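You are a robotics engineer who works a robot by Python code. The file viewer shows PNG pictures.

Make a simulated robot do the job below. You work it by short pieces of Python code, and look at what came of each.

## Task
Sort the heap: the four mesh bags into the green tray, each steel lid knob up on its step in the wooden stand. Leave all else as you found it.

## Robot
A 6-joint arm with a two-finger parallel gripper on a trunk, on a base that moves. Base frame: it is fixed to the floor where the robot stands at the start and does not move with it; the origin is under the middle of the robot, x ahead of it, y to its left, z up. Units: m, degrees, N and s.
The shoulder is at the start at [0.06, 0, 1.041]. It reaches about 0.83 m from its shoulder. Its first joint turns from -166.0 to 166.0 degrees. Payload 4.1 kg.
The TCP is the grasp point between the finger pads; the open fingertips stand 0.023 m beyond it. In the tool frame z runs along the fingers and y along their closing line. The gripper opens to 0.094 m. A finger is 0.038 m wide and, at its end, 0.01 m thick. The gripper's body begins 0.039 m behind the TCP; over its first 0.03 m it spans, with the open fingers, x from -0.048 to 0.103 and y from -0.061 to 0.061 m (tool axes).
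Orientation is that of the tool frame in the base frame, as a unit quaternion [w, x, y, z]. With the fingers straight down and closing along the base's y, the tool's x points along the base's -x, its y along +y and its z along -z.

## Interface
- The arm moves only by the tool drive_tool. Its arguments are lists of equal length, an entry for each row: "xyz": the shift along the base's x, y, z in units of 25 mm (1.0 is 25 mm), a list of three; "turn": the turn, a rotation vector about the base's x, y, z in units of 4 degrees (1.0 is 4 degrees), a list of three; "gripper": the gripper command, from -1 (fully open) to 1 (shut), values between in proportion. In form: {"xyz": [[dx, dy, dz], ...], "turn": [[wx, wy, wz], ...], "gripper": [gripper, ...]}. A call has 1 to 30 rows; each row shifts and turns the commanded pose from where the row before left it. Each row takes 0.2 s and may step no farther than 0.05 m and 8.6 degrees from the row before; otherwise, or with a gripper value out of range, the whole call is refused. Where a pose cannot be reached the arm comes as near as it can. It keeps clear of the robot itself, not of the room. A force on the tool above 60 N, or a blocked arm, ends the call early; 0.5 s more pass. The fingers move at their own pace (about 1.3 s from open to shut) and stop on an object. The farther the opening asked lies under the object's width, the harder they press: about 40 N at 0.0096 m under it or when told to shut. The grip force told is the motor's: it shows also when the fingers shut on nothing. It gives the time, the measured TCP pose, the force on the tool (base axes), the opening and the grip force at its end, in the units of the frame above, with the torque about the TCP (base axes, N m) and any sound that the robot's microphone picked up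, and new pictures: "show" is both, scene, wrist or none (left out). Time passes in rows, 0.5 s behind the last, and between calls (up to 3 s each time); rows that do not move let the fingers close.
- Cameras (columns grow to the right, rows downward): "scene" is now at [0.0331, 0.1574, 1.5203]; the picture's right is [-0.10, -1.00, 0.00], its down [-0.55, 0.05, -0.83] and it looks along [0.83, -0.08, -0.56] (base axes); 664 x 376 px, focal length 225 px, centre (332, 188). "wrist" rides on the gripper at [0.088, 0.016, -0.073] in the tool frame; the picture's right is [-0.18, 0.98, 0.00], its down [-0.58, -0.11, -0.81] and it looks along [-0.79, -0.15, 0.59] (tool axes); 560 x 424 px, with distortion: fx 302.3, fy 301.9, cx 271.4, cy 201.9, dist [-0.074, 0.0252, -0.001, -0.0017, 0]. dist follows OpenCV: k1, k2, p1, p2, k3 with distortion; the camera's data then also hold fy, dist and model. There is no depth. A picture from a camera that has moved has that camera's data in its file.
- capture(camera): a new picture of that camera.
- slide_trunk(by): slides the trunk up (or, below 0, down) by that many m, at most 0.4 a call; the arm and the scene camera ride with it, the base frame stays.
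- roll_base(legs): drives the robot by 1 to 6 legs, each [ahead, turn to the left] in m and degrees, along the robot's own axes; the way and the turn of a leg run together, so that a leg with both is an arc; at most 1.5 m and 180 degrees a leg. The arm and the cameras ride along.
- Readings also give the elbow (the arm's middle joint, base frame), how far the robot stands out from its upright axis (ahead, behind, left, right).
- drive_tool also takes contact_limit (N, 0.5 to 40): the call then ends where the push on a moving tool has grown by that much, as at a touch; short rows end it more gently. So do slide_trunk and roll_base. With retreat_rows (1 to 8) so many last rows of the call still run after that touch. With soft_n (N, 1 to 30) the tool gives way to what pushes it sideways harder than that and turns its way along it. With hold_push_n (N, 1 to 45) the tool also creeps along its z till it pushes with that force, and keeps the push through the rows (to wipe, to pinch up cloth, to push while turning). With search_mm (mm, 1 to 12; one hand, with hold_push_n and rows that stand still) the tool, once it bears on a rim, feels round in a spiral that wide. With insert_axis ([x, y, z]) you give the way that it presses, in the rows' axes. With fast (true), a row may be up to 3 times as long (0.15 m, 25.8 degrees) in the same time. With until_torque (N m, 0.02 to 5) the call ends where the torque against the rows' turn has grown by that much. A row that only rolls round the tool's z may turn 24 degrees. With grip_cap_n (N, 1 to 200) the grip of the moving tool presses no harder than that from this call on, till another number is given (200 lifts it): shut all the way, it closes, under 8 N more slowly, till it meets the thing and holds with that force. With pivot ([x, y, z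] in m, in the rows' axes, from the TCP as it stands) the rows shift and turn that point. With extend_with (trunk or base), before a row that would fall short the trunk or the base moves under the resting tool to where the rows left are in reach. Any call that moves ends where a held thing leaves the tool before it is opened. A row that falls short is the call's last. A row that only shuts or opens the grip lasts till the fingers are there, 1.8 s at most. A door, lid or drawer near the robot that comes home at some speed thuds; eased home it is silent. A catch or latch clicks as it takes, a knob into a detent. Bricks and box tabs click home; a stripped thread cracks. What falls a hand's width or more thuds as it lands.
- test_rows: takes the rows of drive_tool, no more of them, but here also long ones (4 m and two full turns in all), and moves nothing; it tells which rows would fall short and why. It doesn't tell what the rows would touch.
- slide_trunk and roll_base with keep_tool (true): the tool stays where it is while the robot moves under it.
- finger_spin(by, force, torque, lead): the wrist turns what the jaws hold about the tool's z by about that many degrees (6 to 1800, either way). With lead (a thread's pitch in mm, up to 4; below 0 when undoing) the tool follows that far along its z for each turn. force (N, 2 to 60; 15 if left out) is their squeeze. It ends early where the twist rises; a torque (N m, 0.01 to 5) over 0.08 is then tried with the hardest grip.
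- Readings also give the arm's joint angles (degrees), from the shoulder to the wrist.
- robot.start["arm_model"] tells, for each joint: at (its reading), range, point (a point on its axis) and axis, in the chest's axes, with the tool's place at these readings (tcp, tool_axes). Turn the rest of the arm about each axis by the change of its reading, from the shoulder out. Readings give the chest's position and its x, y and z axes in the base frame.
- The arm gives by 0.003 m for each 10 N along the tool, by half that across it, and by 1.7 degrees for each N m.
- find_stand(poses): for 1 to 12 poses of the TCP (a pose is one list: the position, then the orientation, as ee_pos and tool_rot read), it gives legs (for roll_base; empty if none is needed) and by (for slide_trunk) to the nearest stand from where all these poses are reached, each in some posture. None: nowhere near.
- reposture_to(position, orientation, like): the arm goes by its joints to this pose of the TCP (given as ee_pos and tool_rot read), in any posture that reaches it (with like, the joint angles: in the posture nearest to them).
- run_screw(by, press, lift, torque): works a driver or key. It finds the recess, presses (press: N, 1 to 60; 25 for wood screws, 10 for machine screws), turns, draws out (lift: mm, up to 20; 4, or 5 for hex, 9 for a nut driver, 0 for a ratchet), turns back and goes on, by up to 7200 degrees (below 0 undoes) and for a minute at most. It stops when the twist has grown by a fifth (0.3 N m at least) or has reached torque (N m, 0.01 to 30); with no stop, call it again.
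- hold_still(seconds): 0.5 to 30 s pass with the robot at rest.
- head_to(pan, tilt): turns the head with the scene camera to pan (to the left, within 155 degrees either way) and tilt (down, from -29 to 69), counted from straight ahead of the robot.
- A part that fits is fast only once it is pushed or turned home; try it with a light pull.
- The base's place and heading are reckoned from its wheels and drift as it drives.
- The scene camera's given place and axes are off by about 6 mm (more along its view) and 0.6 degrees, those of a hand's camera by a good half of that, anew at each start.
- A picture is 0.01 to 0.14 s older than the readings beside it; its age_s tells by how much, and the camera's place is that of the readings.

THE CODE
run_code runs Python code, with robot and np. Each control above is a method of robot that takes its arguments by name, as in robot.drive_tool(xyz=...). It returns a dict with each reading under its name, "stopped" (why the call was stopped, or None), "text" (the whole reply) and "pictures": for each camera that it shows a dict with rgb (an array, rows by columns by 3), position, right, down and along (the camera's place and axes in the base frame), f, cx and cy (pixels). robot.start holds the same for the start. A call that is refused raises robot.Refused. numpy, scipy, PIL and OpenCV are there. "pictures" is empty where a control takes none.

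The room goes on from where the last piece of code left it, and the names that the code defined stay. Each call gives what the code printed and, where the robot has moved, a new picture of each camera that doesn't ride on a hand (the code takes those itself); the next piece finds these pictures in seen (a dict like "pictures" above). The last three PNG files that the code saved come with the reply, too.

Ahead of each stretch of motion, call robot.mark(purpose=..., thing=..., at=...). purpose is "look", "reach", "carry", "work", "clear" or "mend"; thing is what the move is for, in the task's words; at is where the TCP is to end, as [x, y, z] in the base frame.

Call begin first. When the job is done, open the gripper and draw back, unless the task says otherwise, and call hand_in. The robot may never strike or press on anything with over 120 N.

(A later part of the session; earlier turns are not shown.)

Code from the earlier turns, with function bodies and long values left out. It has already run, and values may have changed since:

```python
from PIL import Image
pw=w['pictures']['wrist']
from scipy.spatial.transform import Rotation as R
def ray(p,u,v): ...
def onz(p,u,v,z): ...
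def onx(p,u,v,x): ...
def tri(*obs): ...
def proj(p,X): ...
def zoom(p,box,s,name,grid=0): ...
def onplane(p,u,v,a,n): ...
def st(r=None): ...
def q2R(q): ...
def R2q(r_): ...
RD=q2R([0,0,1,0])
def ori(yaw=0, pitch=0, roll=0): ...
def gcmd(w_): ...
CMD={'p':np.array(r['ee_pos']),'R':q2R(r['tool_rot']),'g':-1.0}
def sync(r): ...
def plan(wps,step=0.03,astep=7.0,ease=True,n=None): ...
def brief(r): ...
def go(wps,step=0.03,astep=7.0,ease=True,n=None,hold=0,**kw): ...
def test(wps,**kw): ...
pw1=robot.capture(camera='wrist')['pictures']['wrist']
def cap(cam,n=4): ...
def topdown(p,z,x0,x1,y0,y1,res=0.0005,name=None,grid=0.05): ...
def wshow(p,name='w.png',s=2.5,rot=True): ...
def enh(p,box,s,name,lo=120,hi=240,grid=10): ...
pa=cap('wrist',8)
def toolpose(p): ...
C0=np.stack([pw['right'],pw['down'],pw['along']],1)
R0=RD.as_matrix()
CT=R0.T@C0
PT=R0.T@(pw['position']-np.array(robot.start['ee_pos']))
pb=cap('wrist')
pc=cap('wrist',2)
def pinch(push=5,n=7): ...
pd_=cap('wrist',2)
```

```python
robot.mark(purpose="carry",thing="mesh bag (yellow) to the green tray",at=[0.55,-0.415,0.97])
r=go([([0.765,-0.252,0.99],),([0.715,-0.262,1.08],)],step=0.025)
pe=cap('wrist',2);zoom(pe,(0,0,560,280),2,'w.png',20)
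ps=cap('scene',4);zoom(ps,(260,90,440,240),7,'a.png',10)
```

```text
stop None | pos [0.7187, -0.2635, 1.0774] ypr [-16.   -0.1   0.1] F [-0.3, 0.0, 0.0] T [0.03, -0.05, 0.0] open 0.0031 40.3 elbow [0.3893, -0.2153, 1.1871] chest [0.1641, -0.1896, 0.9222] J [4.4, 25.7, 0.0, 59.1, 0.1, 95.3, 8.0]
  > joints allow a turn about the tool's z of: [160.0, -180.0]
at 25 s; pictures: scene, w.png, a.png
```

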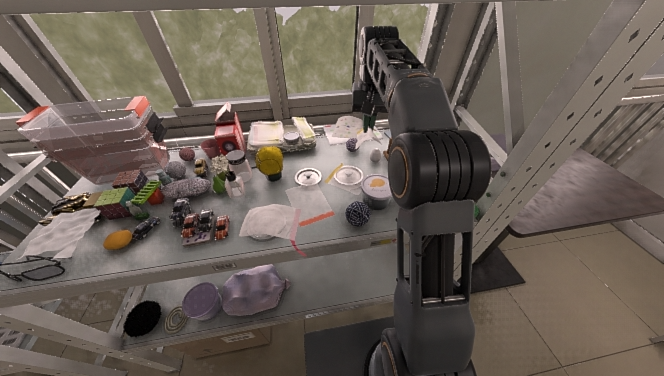

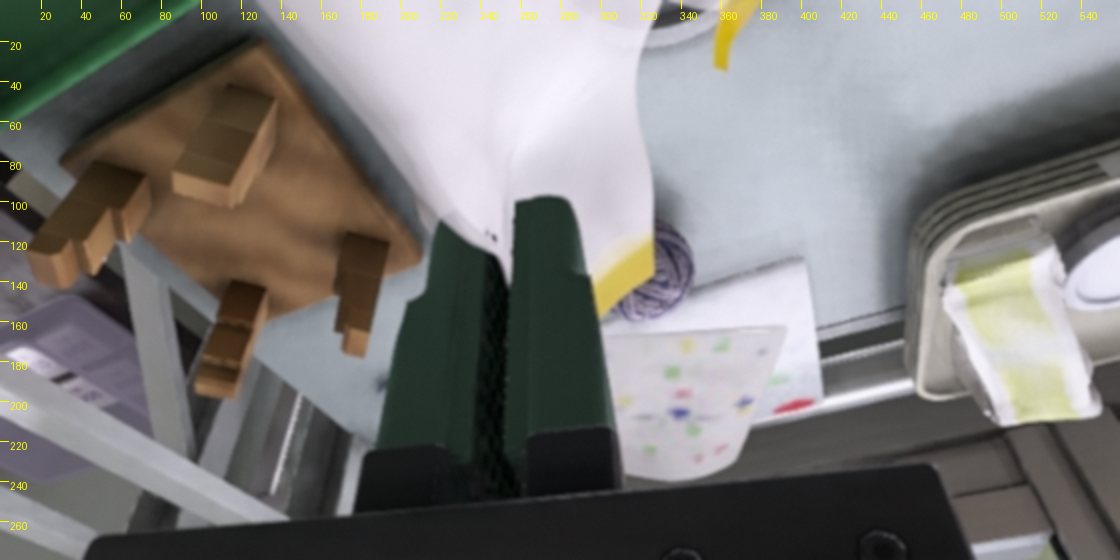

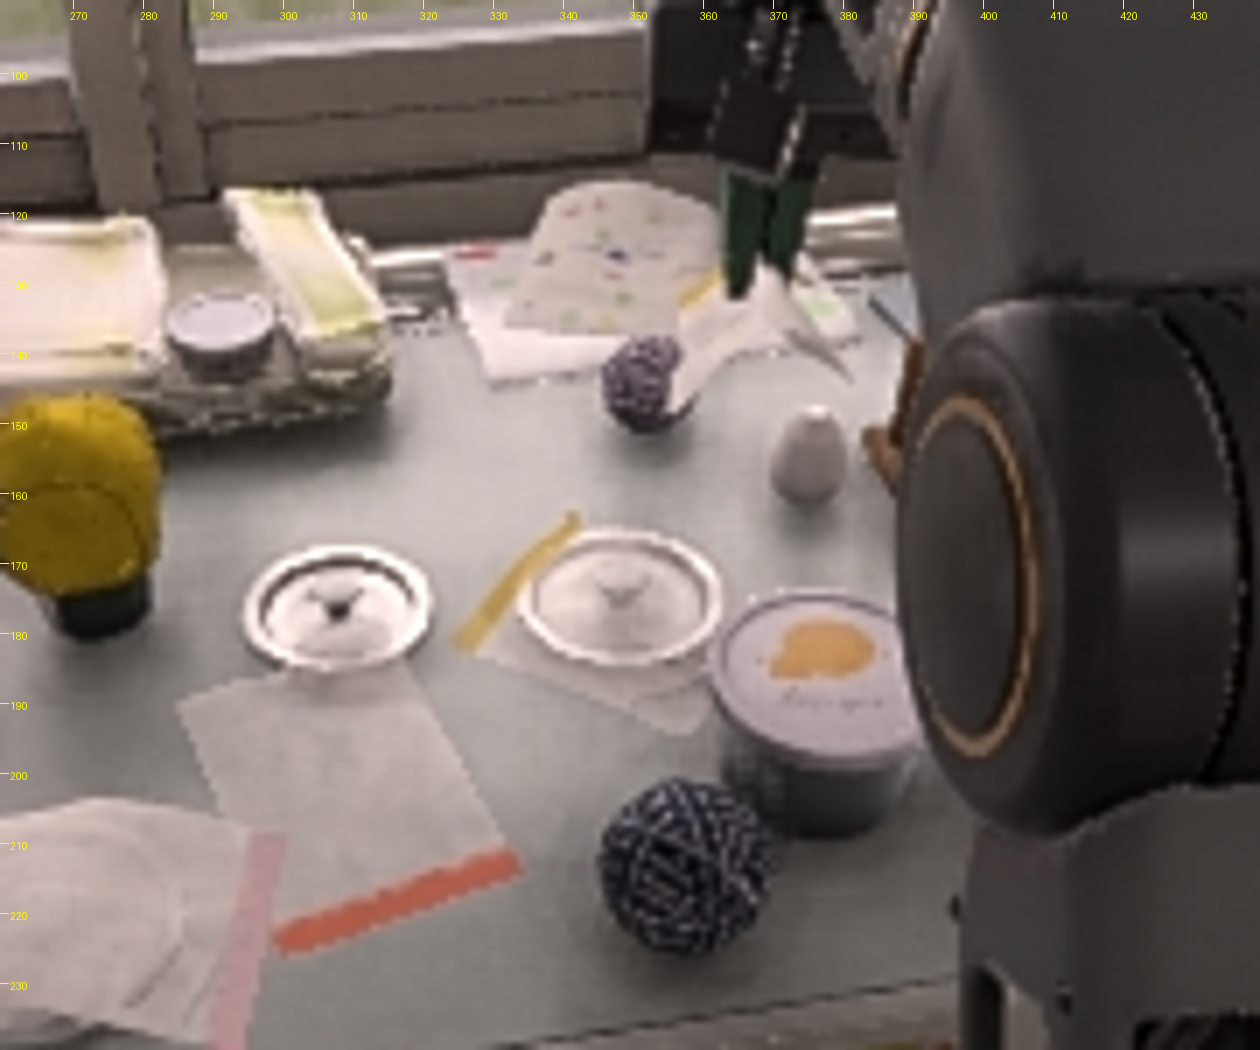

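```python
pe=cap('wrist',6)
r=go([([0.645,-0.385,1.065],ori(-8)),([0.617,-0.413,1.0],ori(-4)),([0.612,-0.414,0.975],)],step=0.03)
pf=cap('wrist',6);zoom(pf,(0,0,560,280),2,'w.png',20)
ps=cap('scene',4);zoom(ps,(340,120,520,250),7,'a.png',10)
```

```text
stop None | pos [0.6075, -0.4111, 0.9767] ypr [-4.   0.  -0.3] F [-0.1, -0.3, 0.7] T [0.02, 0.0, -0.01] open 0.0031 40.2 elbow [0.3179, -0.2478, 1.2192] chest [0.1641, -0.1897, 0.9222] J [25.9, 13.5, 0.0, 93.3, -0.2, 73.0, -25.5]
  > joints allow a turn about the tool's z of: [190.0, -140.0]
at 28 s; pictures: scene, w.png, a.png
```

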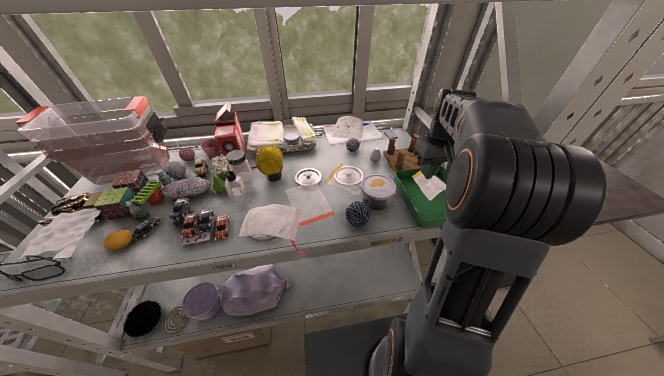

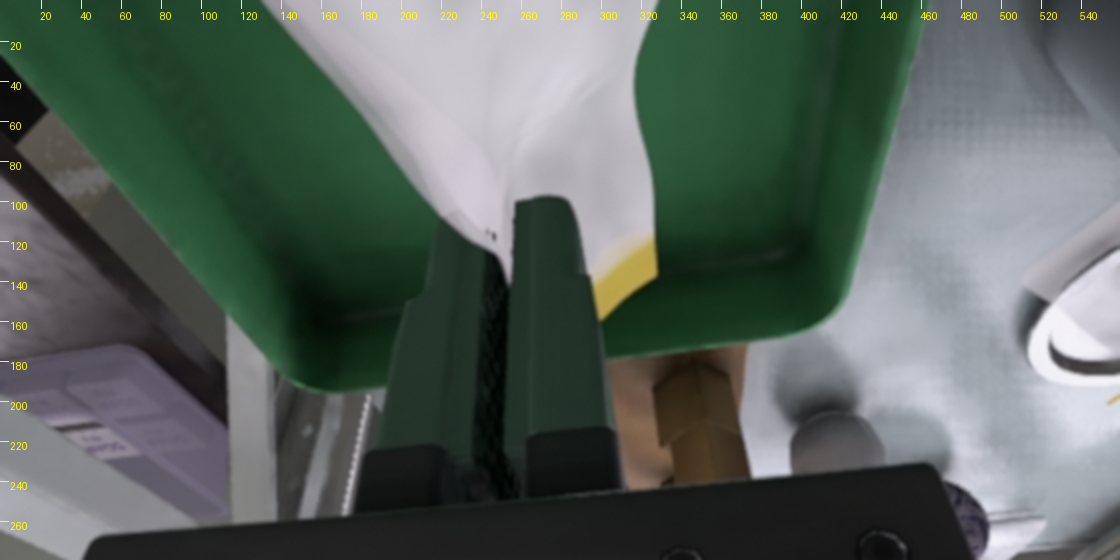

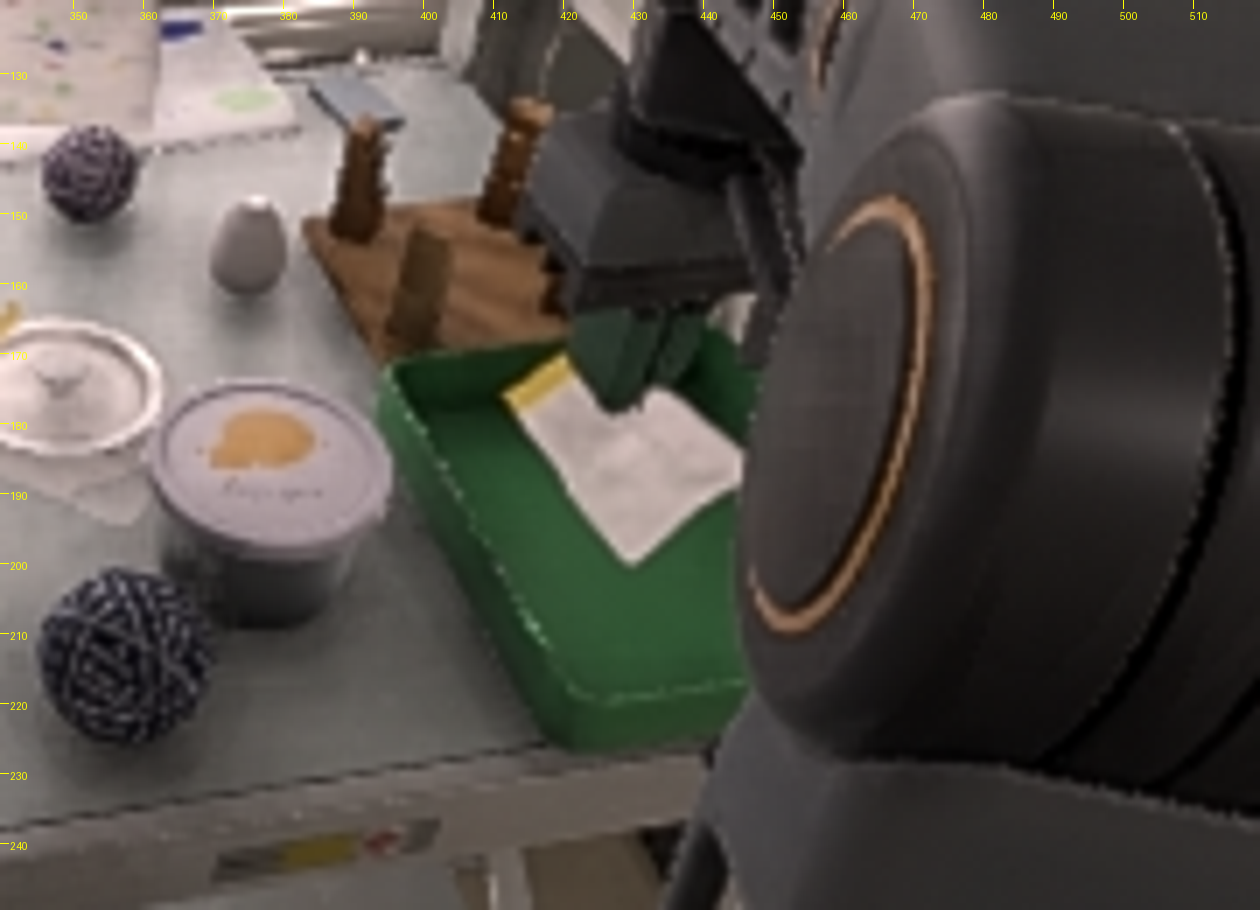

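```python
def rows_cat(*parts):
    out=dict(xyz=[],turn=[],gripper=[])
    for p_ in parts:
        for k in out: out[k]+=p_[k]
    return out
def still(n,g): return dict(xyz=[[0,0,0]]*n,turn=[[0,0,0]]*n,gripper=[g]*n)
def leg(wps,**kw):
    rows,X,Rn,g=plan(wps,**kw);CMD['p']=X[-1].copy();CMD['R']=Rn;CMD['g']=g;return rows
def run(rows,**kw):
    r=robot.drive_tool(**rows,**kw);st(r);CMD['g']=rows['gripper'][-1]
    print('  err',np.array(r['ee_pos'])-CMD['p'])
    if r['stopped'] or 'hold_push_n' in kw: sync(r)
    brief(r);return r
r=run(leg([([0.610,-0.413,0.947],)],step=0.015,ease=False))
robot.mark(purpose="clear",thing="mesh bag (yellow) in the green tray",at=[0.645,-0.40,1.04])
CMD['g']=gcmd(0.05)
a=still(3,CMD['g'])
b=leg([([0.612,-0.412,0.995],None,gcmd(0.07)),([0.645,-0.40,1.04],None,-1.0)],step=0.03)
r=run(rows_cat(a,b))
pg=cap('wrist',8);zoom(pg,(0,0,560,280),3,'w.png',20);print(toolpose(pg)[0])
ps=cap('scene',4);zoom(ps,(340,120,520,250),7,'a.png',10)
```

```text
err [ 0.0019 -0.0015  0.0007]
stop None | pos [0.6119, -0.4145, 0.9477] ypr [-4.   0.  -0.3] F [-0.2, 0.0, -0.3] T [0.01, -0.02, -0.05] open 0.0031 40.1 elbow [0.3262, -0.2526, 1.2127] chest [0.1641, -0.1896, 0.9222] J [26.0, 15.5, 0.0, 95.7, -0.3, 68.5, -25.6]
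  > joints allow a turn about the tool's z of: [190.0, -140.0]
  err [ 0.0037 -0.001  -0.0015]
stop None | pos [0.6487, -0.401, 1.0385] ypr [-4.   0.  -0.2] F [0.2, 0.4, -0.4] T [0.04, -0.05, -0.02] open 0.0938 0.1 elbow [0.3453, -0.2538, 1.2056] chest [0.164, -0.1898, 0.9222] J [22.4, 18.6, 0.0, 76.0, -0.1, 85.2, -22.0]
  > joints allow a turn about the tool's z of: [190.0, -150.0]
[ 0.6478 -0.402   1.0376]
at 31 s; pictures: scene, w.png, a.png
```

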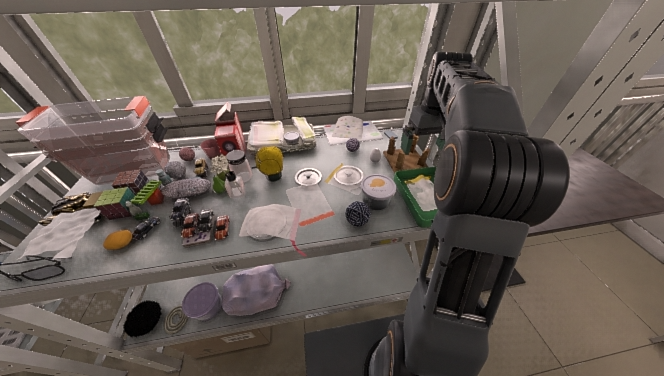

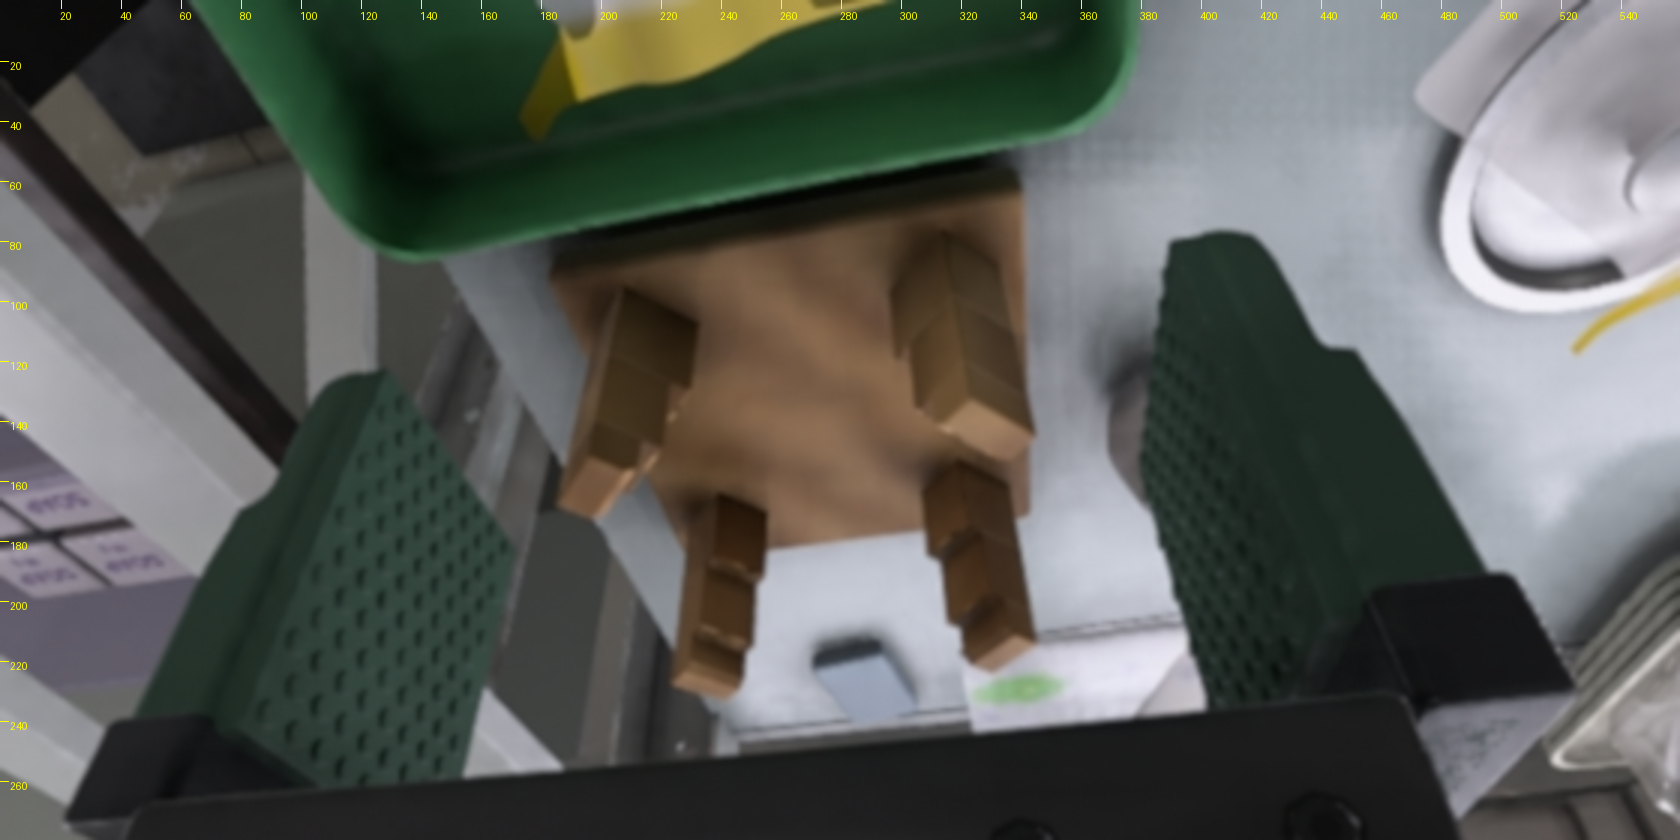

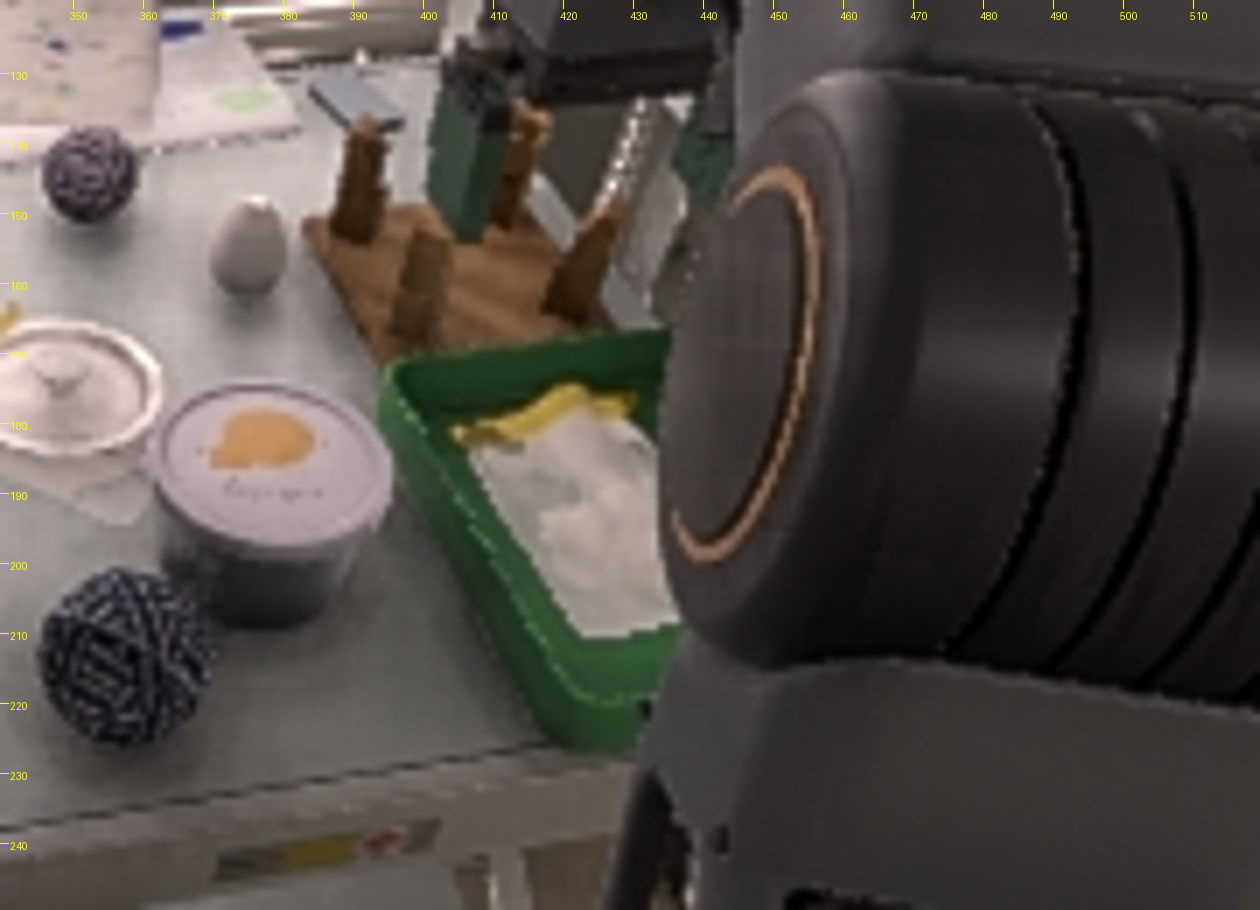

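```python
enh(pg,(170,45,355,240),7,'a.png',10,170,10)
enh(pe,(0,10,220,210),7,'b.png',10,170,10)
enh(pa,(0,90,220,260),7,'c.png',10,170,10)
```

```text
at 31 s; pictures: a.png, b.png, c.png
```

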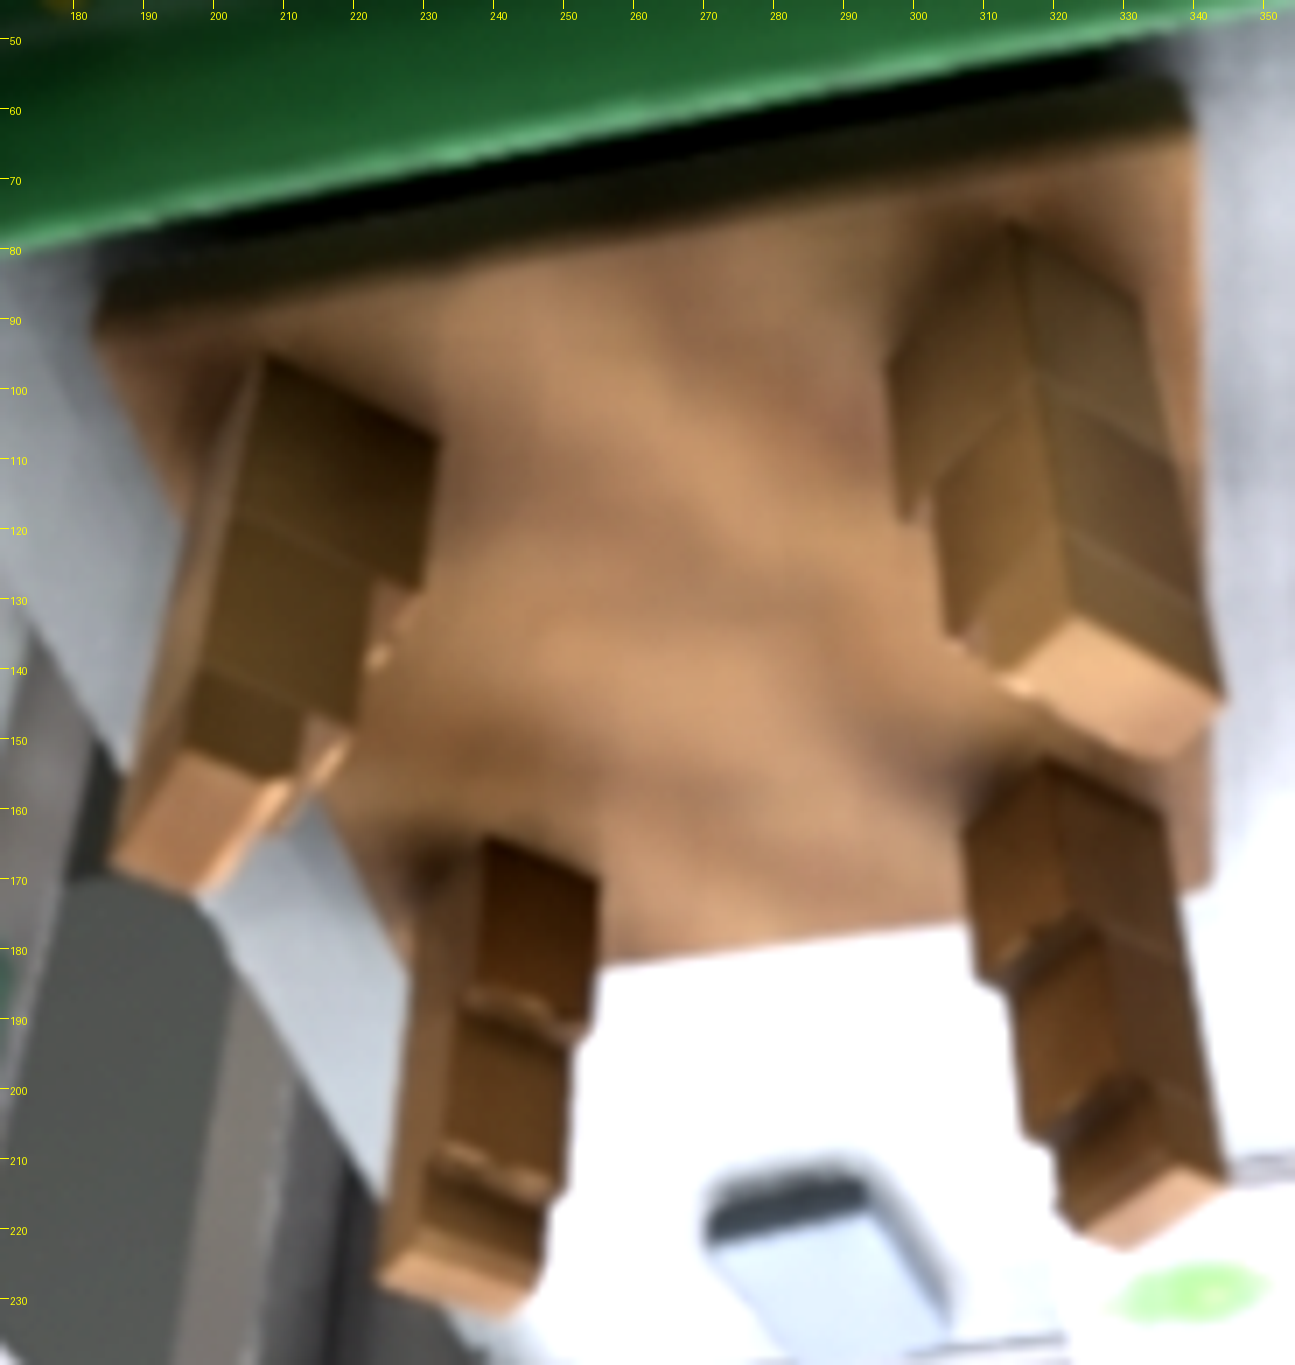

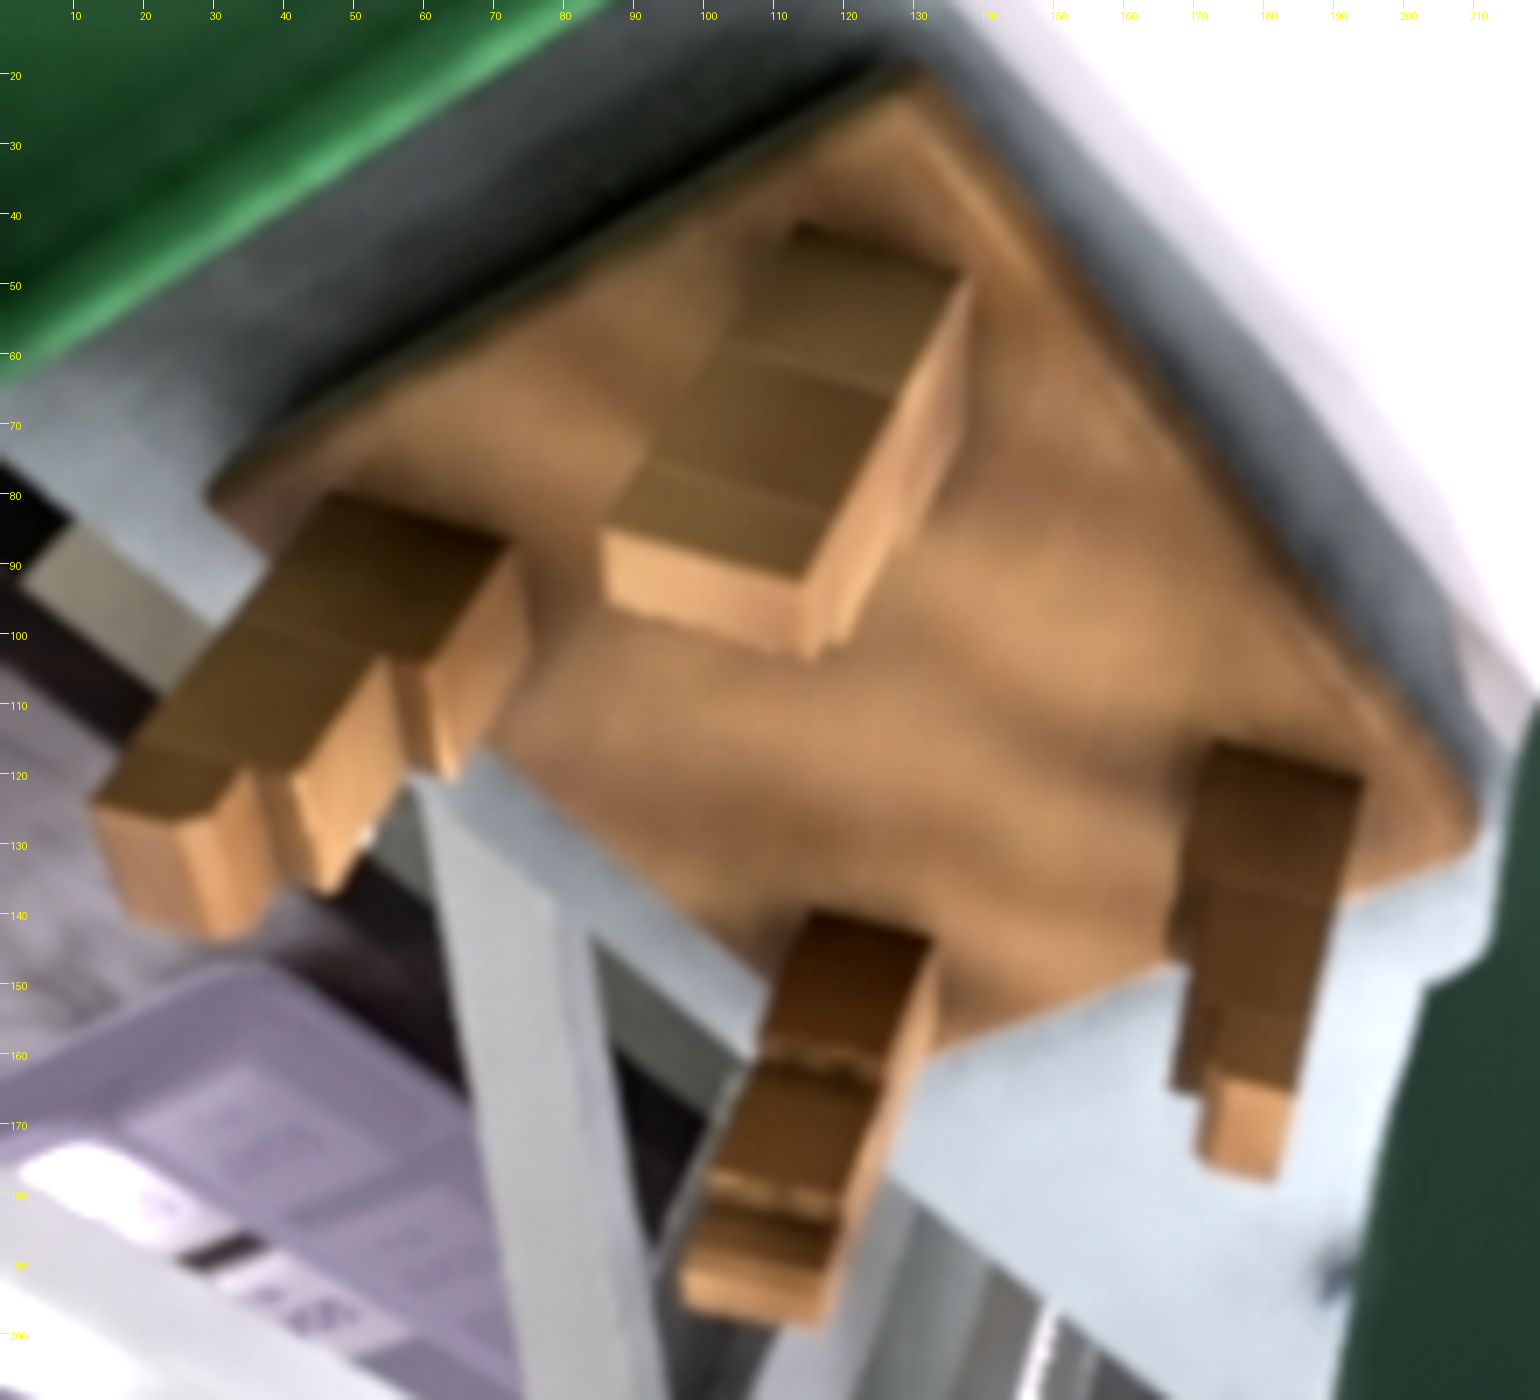

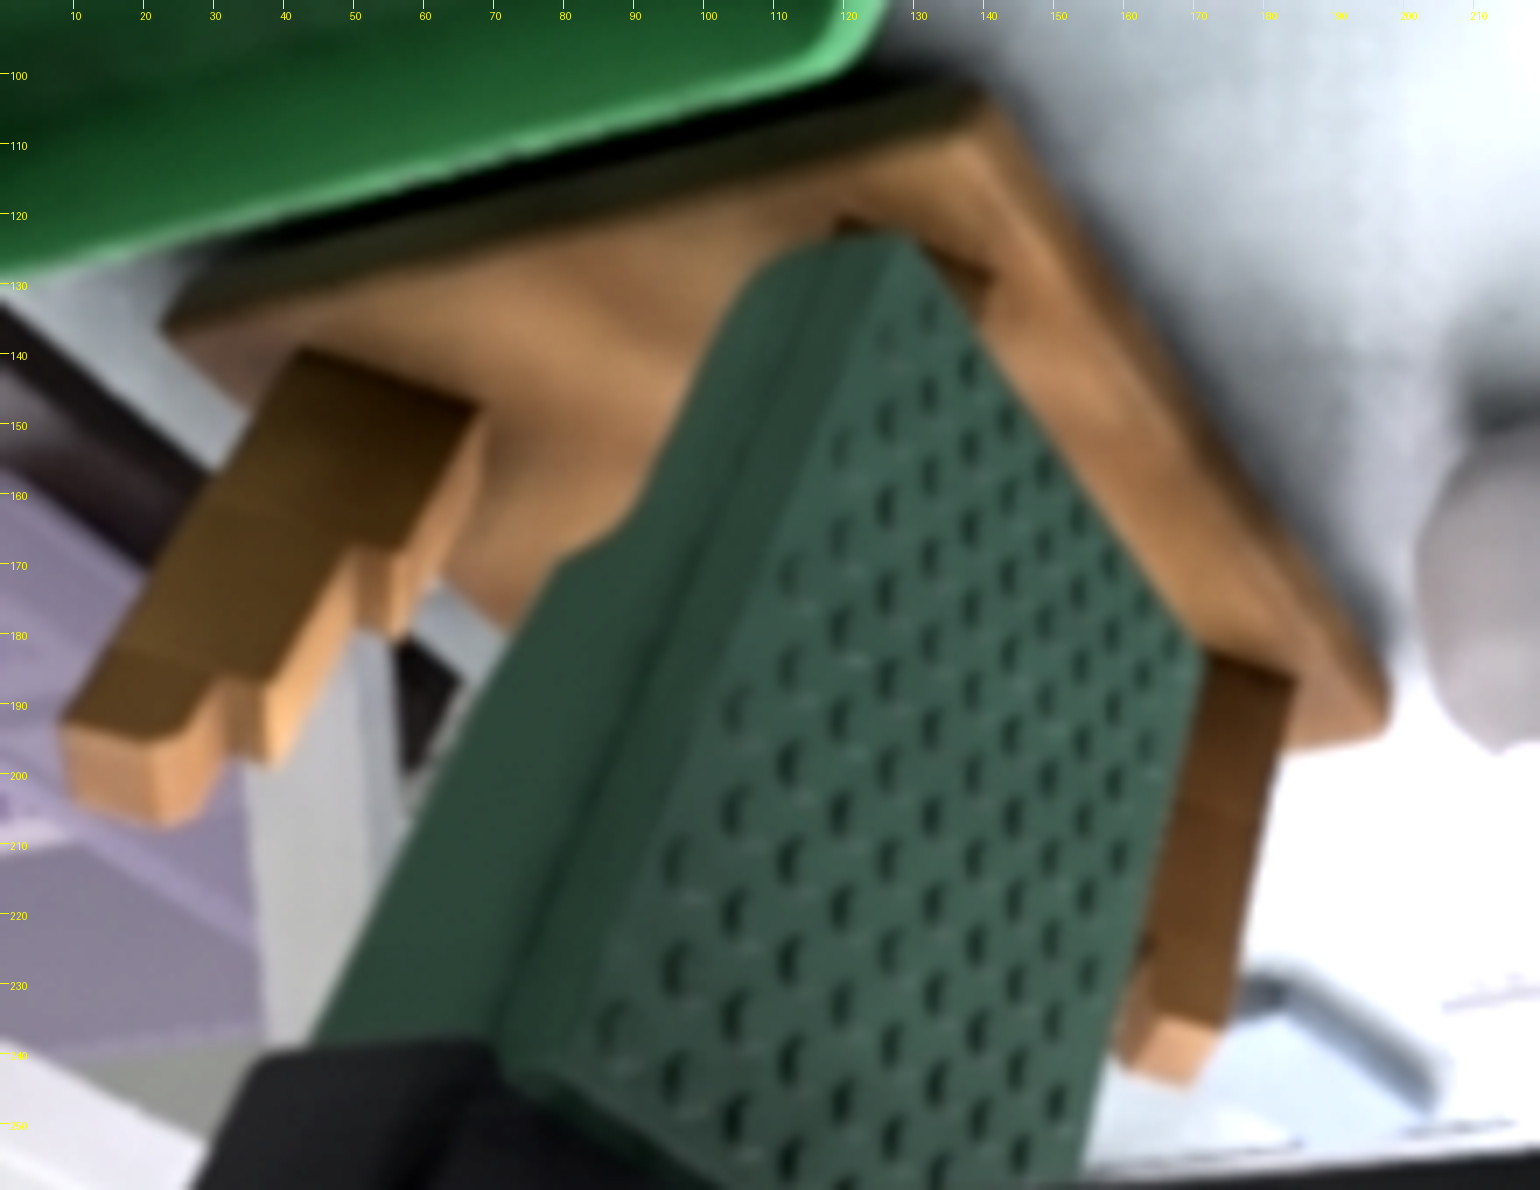

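```python
from scipy.optimize import least_squares
def px(box,s,X,Y): return (box[0]+X/s-.5,box[1]+Y/s-.5)
# (post angle, radius key, side sign, z key)
NR,NL,FR,FL=-135,135,-45,45
obs=[]
def add(p,box,L):
    for k,XY in L: obs.append((p,k,px(box,7,*XY)))
# side sign s: offset along (-sin a, cos a)
add(pg,(170,45),[((NR,'Ro',-1,'z0'),(263,352)),((NR,'r1',-1,'z0'),(440,438)),((NR,'r1',-1,'z1c'),(420,592)),((NR,'r2',-1,'z1'),(372,580)),((NR,'r2',-1,'z2c'),(355,725)),((NR,'r3',-1,'z2'),(308,712)),((NR,'Ro',-1,'z3'),(188,748)),((NR,'r4',-1,'z3'),(265,782)),((NR,'Ro',1,'z3'),(108,862)),((NR,'r4',1,'z3'),(192,897)),
 ((NL,'Ro',1,'z0'),(1012,222)),((NL,'Ro',-1,'z0'),(1140,298)),((NL,'Ro',1,'z3'),(1075,617)),((NL,'Ro',-1,'z3'),(1227,702)),((NL,'r1',1,'z0'),(885,365)),
 ((FR,'r1',-1,'z0'),(485,837)),((FR,'r1',1,'z0'),(600,878)),((FR,'Ro',-1,'z3'),(378,1278)),((FR,'Ro',1,'z3'),(505,1320)),
 ((FL,'r1',-1,'z0'),(962,830)),((FL,'r1',1,'z0'),(1048,757)),((FL,'Ro',1,'z0'),(1163,812)),((FL,'Ro',1,'z3'),(1228,1185)),((FL,'Ro',-1,'z3'),(1125,1250)),
 ((NR,'B',0,'z0'),(92,335)),((NL,'B',0,'z0'),(1195,135)),((FL,'B',0,'z0'),(1213,888))])
add(pe,(0,10),[((NR,'Ro',-1,'z0'),(330,492)),((NR,'r1',-1,'z0'),(512,540)),((NR,'r1',-1,'z1c'),(425,657)),((NR,'r2',-1,'z1'),(385,652)),((NR,'r2',-1,'z2c'),(292,770)),((NR,'r3',-1,'z2'),(245,765)),((NR,'Ro',-1,'z3'),(90,805)),((NR,'r4',-1,'z3'),(175,822)),((NR,'Ro',1,'z3'),(128,920)),((NR,'r4',1,'z3'),(215,940)),
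 ((NL,'Ro',1,'z0'),(795,222)),((NL,'Ro',-1,'z0'),(968,272)),((NL,'Ro',1,'z3'),(603,530)),((NL,'Ro',-1,'z3'),(803,582)),
 ((FR,'r1',-1,'z0'),(812,910)),((FR,'r1',1,'z0'),(935,937)),((FR,'Ro',-1,'z3'),(685,1305)),((FR,'Ro',1,'z3'),(820,1328)),
 ((FL,'r1',1,'z0'),(1213,738)),((FL,'Ro',1,'z0'),(1365,778)),((FL,'Ro',1,'z3'),(1297,1095)),((FL,'Ro',-1,'z3'),(1277,1183)),
 ((NR,'B',0,'z0'),(208,505)),((FL,'B',0,'z0'),(1475,850))])
add(pa,(0,90),[((NR,'Ro',-1,'z0'),(302,347)),((NR,'r1',-1,'z0'),(482,407)),((NR,'r1',-1,'z1c'),(393,552)),((NR,'r2',-1,'z1'),(350,545)),((NR,'r2',-1,'z2c'),(262,682)),((NR,'r3',-1,'z2'),(220,677)),((NR,'Ro',-1,'z3'),(60,725)),((NR,'r4',-1,'z3'),(150,743)),((NR,'Ro',1,'z3'),(75,808)),((NR,'r4',1,'z3'),(165,828)),
 ((NL,'Ro',1,'z0'),(840,215)),((NL,'Ro',-1,'z0'),(995,275)),((FL,'Ro',1,'z0'),(1298,680)),((FL,'Ro',1,'z3'),(1225,1030)),((FL,'Ro',-1,'z3'),(1192,1087)),((NR,'B',0,'z0'),(163,335)),((FL,'B',0,'z0'),(1388,733))])
M0=dict(cx=.735,cy=-.425,psi=-3,w=.008,Ro=.06,r1=.042,r2=.047,r3=.052,r4=.054,B=.085,z0=.91,z1c=.934,z1=.935,z2c=.959,z2=.96,z3=.972)
keys=list(M0)
def spt(M,k):
    a=np.radians(k[0]+M['psi']);r_=M[k[1]];t=k[2]*M['w']
    return np.array([M['cx']+r_*np.cos(a)-t*np.sin(a),M['cy']+r_*np.sin(a)+t*np.cos(a),M[k[3]]])
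def corr(p,c):
    # c: mount shift (tool axes, m) and turn (tool axes, deg)
    t,Rt=toolpose(p);q=dict(p);dR=Rt*R.from_rotvec(c[3:6],degrees=True)*Rt.inv()
    q['position']=p['position']+Rt.apply(c[:3])
    for k in('right','down','along'): q[k]=dR.apply(p[k])
    return q
def res(x,cal):
    M=dict(zip(keys,x));c=x[len(keys):] if cal else np.zeros(6)
    Q={id(p):corr(p,c) for p in (pg,pe,pa)}
    out=np.concatenate([proj(Q[id(p)],spt(M,k))[0]-uv for p,k,uv in obs])
    return np.r_[out,c[:3]/0.002,c[3:]/0.3] if cal else out
for cal in (0,1):
    s=least_squares(res,list(M0.values())+[0]*6*cal,args=(cal,),x_scale='jac')
    M=dict(zip(keys,s.x));print({k:round(float(v),4) for k,v in M.items()},s.x[len(keys):],'rms',np.sqrt(np.mean(s.fun**2)))
    rr=s.fun[:2*len(obs)].reshape(-1,2)
    for nm,p in (('g',pg),('e',pe),('a',pa)): print(nm,np.mean([rr[i] for i,o in enumerate(obs) if o[0] is p],0))
```

```text
{'cx': 0.7318, 'cy': -0.4222, 'psi': -3.0049, 'w': 0.0088, 'Ro': 0.064, 'r1': 0.0438, 'r2': 0.0488, 'r3': 0.0533, 'r4': 0.0557, 'B': 0.0805, 'z0': 0.9143, 'z1c': 0.9403, 'z1': 0.9411, 'z2c': 0.9627, 'z2': 0.9635, 'z3': 0.9739} [] rms 0.9096645394082495
g [0.2201 0.7167]
e [-0.2862  0.4116]
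a [ 0.1018 -1.6798]
{'cx': 0.7382, 'cy': -0.4211, 'psi': -3.5964, 'w': 0.0088, 'Ro': 0.0638, 'r1': 0.0437, 'r2': 0.0488, 'r3': 0.0533, 'r4': 0.0557, 'B': 0.0801, 'z0': 0.916, 'z1c': 0.9414, 'z1': 0.9422, 'z2c': 0.9637, 'z2': 0.9644, 'z3': 0.9751} [-0.0063  0.0017 -0.0001 -0.272  -0.4116  0.3781] rms 0.6705667173860484
g [0.1285 0.1568]
e [-0.2371  0.4082]
a [ 0.1356 -0.7725]
at 31 s; pictures: none, as the robot has not moved
```

```python
sync(st())
robot.mark(purpose="reach",thing="mesh bag (second yellow, on the middle lid)",at=[0.667,-0.165,0.925])
r=run(leg([([0.652,-0.24,1.035],ori(-35),gcmd(0.07)),([0.655,-0.155,0.985],ori(-50),gcmd(0.048))],step=0.04))
ph=cap('wrist',6);zoom(ph,(0,0,560,280),3,'w.png',20);print(toolpose(ph)[0])
topdown(ph,0.902,0.58,0.80,-0.32,-0.04,0.00025,'c.png',0.02)
```

```text
err [-0.0015 -0.0005  0.0003]
stop None | pos [0.6535, -0.1555, 0.9853] ypr [-50.1   0.3   0.2] F [0.1, 0.0, 0.8] T [0.0, 0.0, -0.03] open 0.0483 0.1 elbow [0.3201, -0.1852, 1.2197] chest [0.1641, -0.1896, 0.9222] J [-8.5, 11.4, 0.0, 94.7, 0.0, 73.5, 54.8]
  > joints allow a turn about the tool's z of: [110.0, -220.0]
[ 0.654  -0.1572  0.9855]
at 34 s; pictures: scene, w.png, c.png
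```

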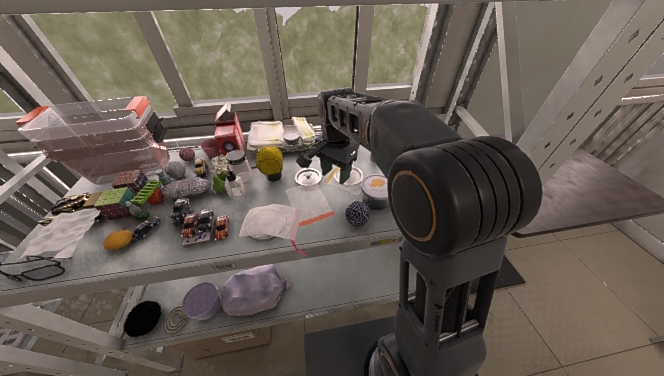

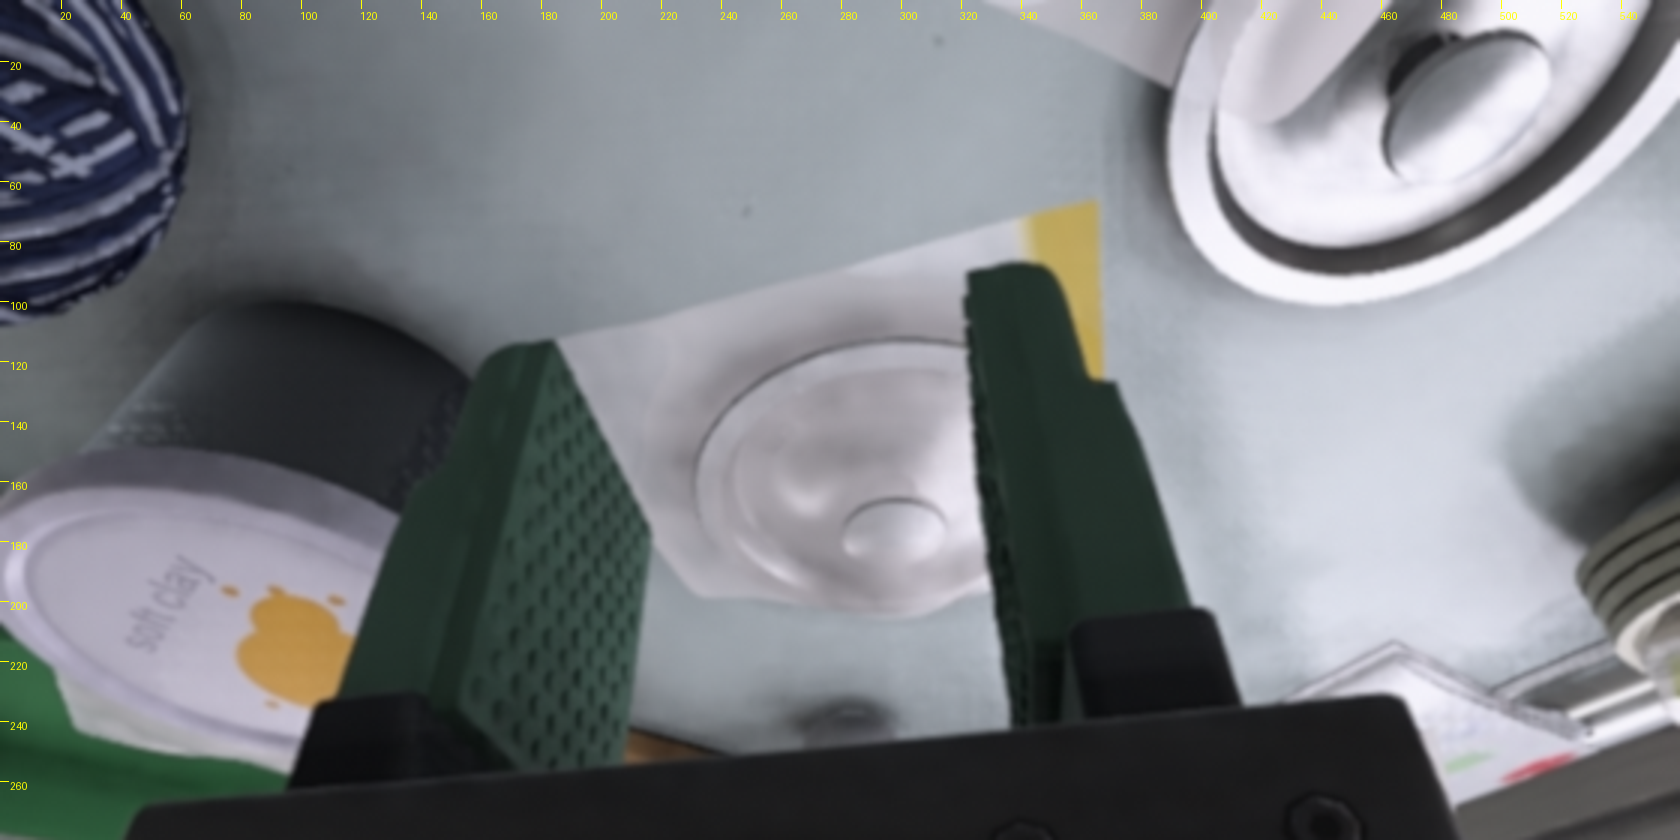

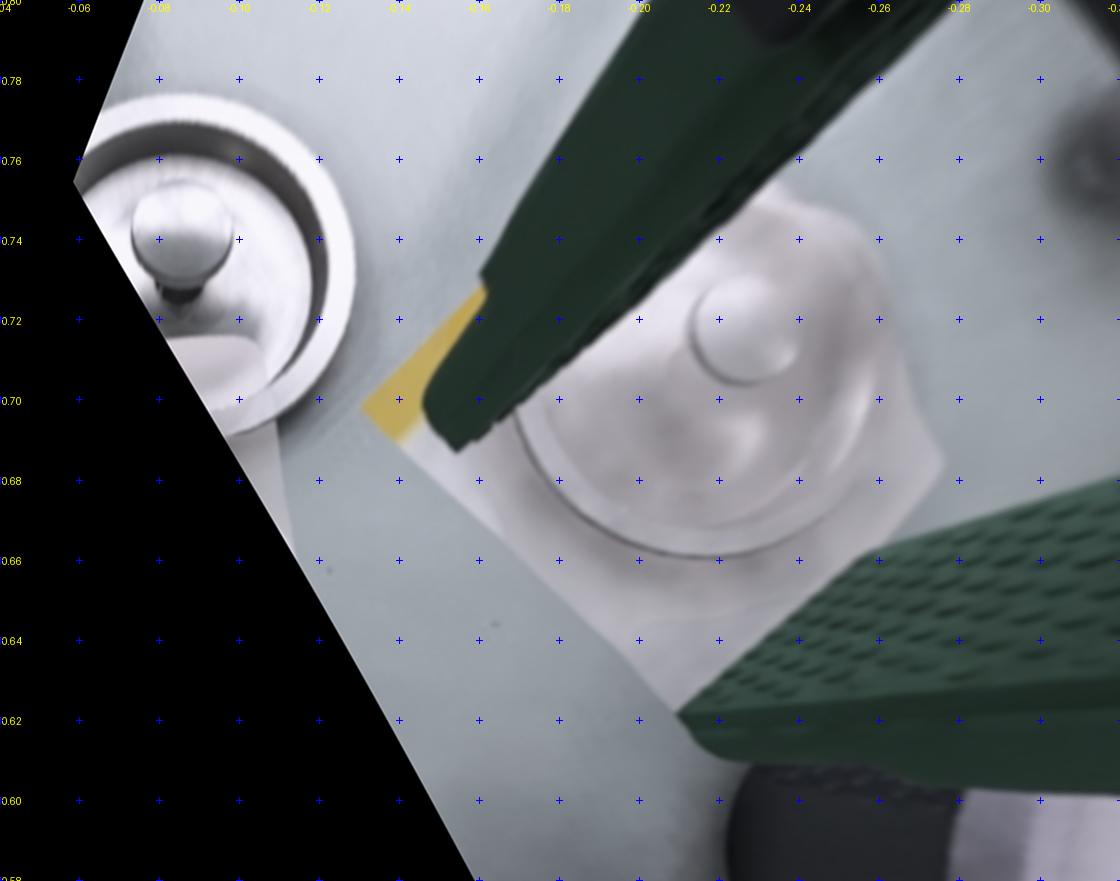

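```python
def crops(L,s,name,lo=0,hi=140):
    ims=[]
    for p,box in L:
        enh(p,box,s,'/tmp/t.png',lo,hi,10);ims.append(np.array(Image.open('/tmp/t.png')))
    Image.fromarray(np.hstack(ims)).save(name)
crops([(pw1,(95,105,195,205)),(pw1,(360,65,440,165))],8,'a.png')
crops([(ph,(145,100,235,200)),(ph,(300,75,380,175))],8,'b.png')
for p,o in ((pw1,.094),(ph,.0483)):
    t,Rt=toolpose(p)
    print([np.round(proj(p,t+Rt.apply([x,y*o/2,.023]))[0],1) for y in(-1,1) for x in(.019,-.019)])
```

```text
[array([147. , 127.2]), array([185.2, 186.2]), array([390.9,  89.3]), array([380.7, 162.2])]
[array([200.7, 118.2]), array([229.4, 180.7]), array([326.8,  98.5]), array([330.3, 168.3])]
at 34 s; pictures: a.png, t.png, b.png
```

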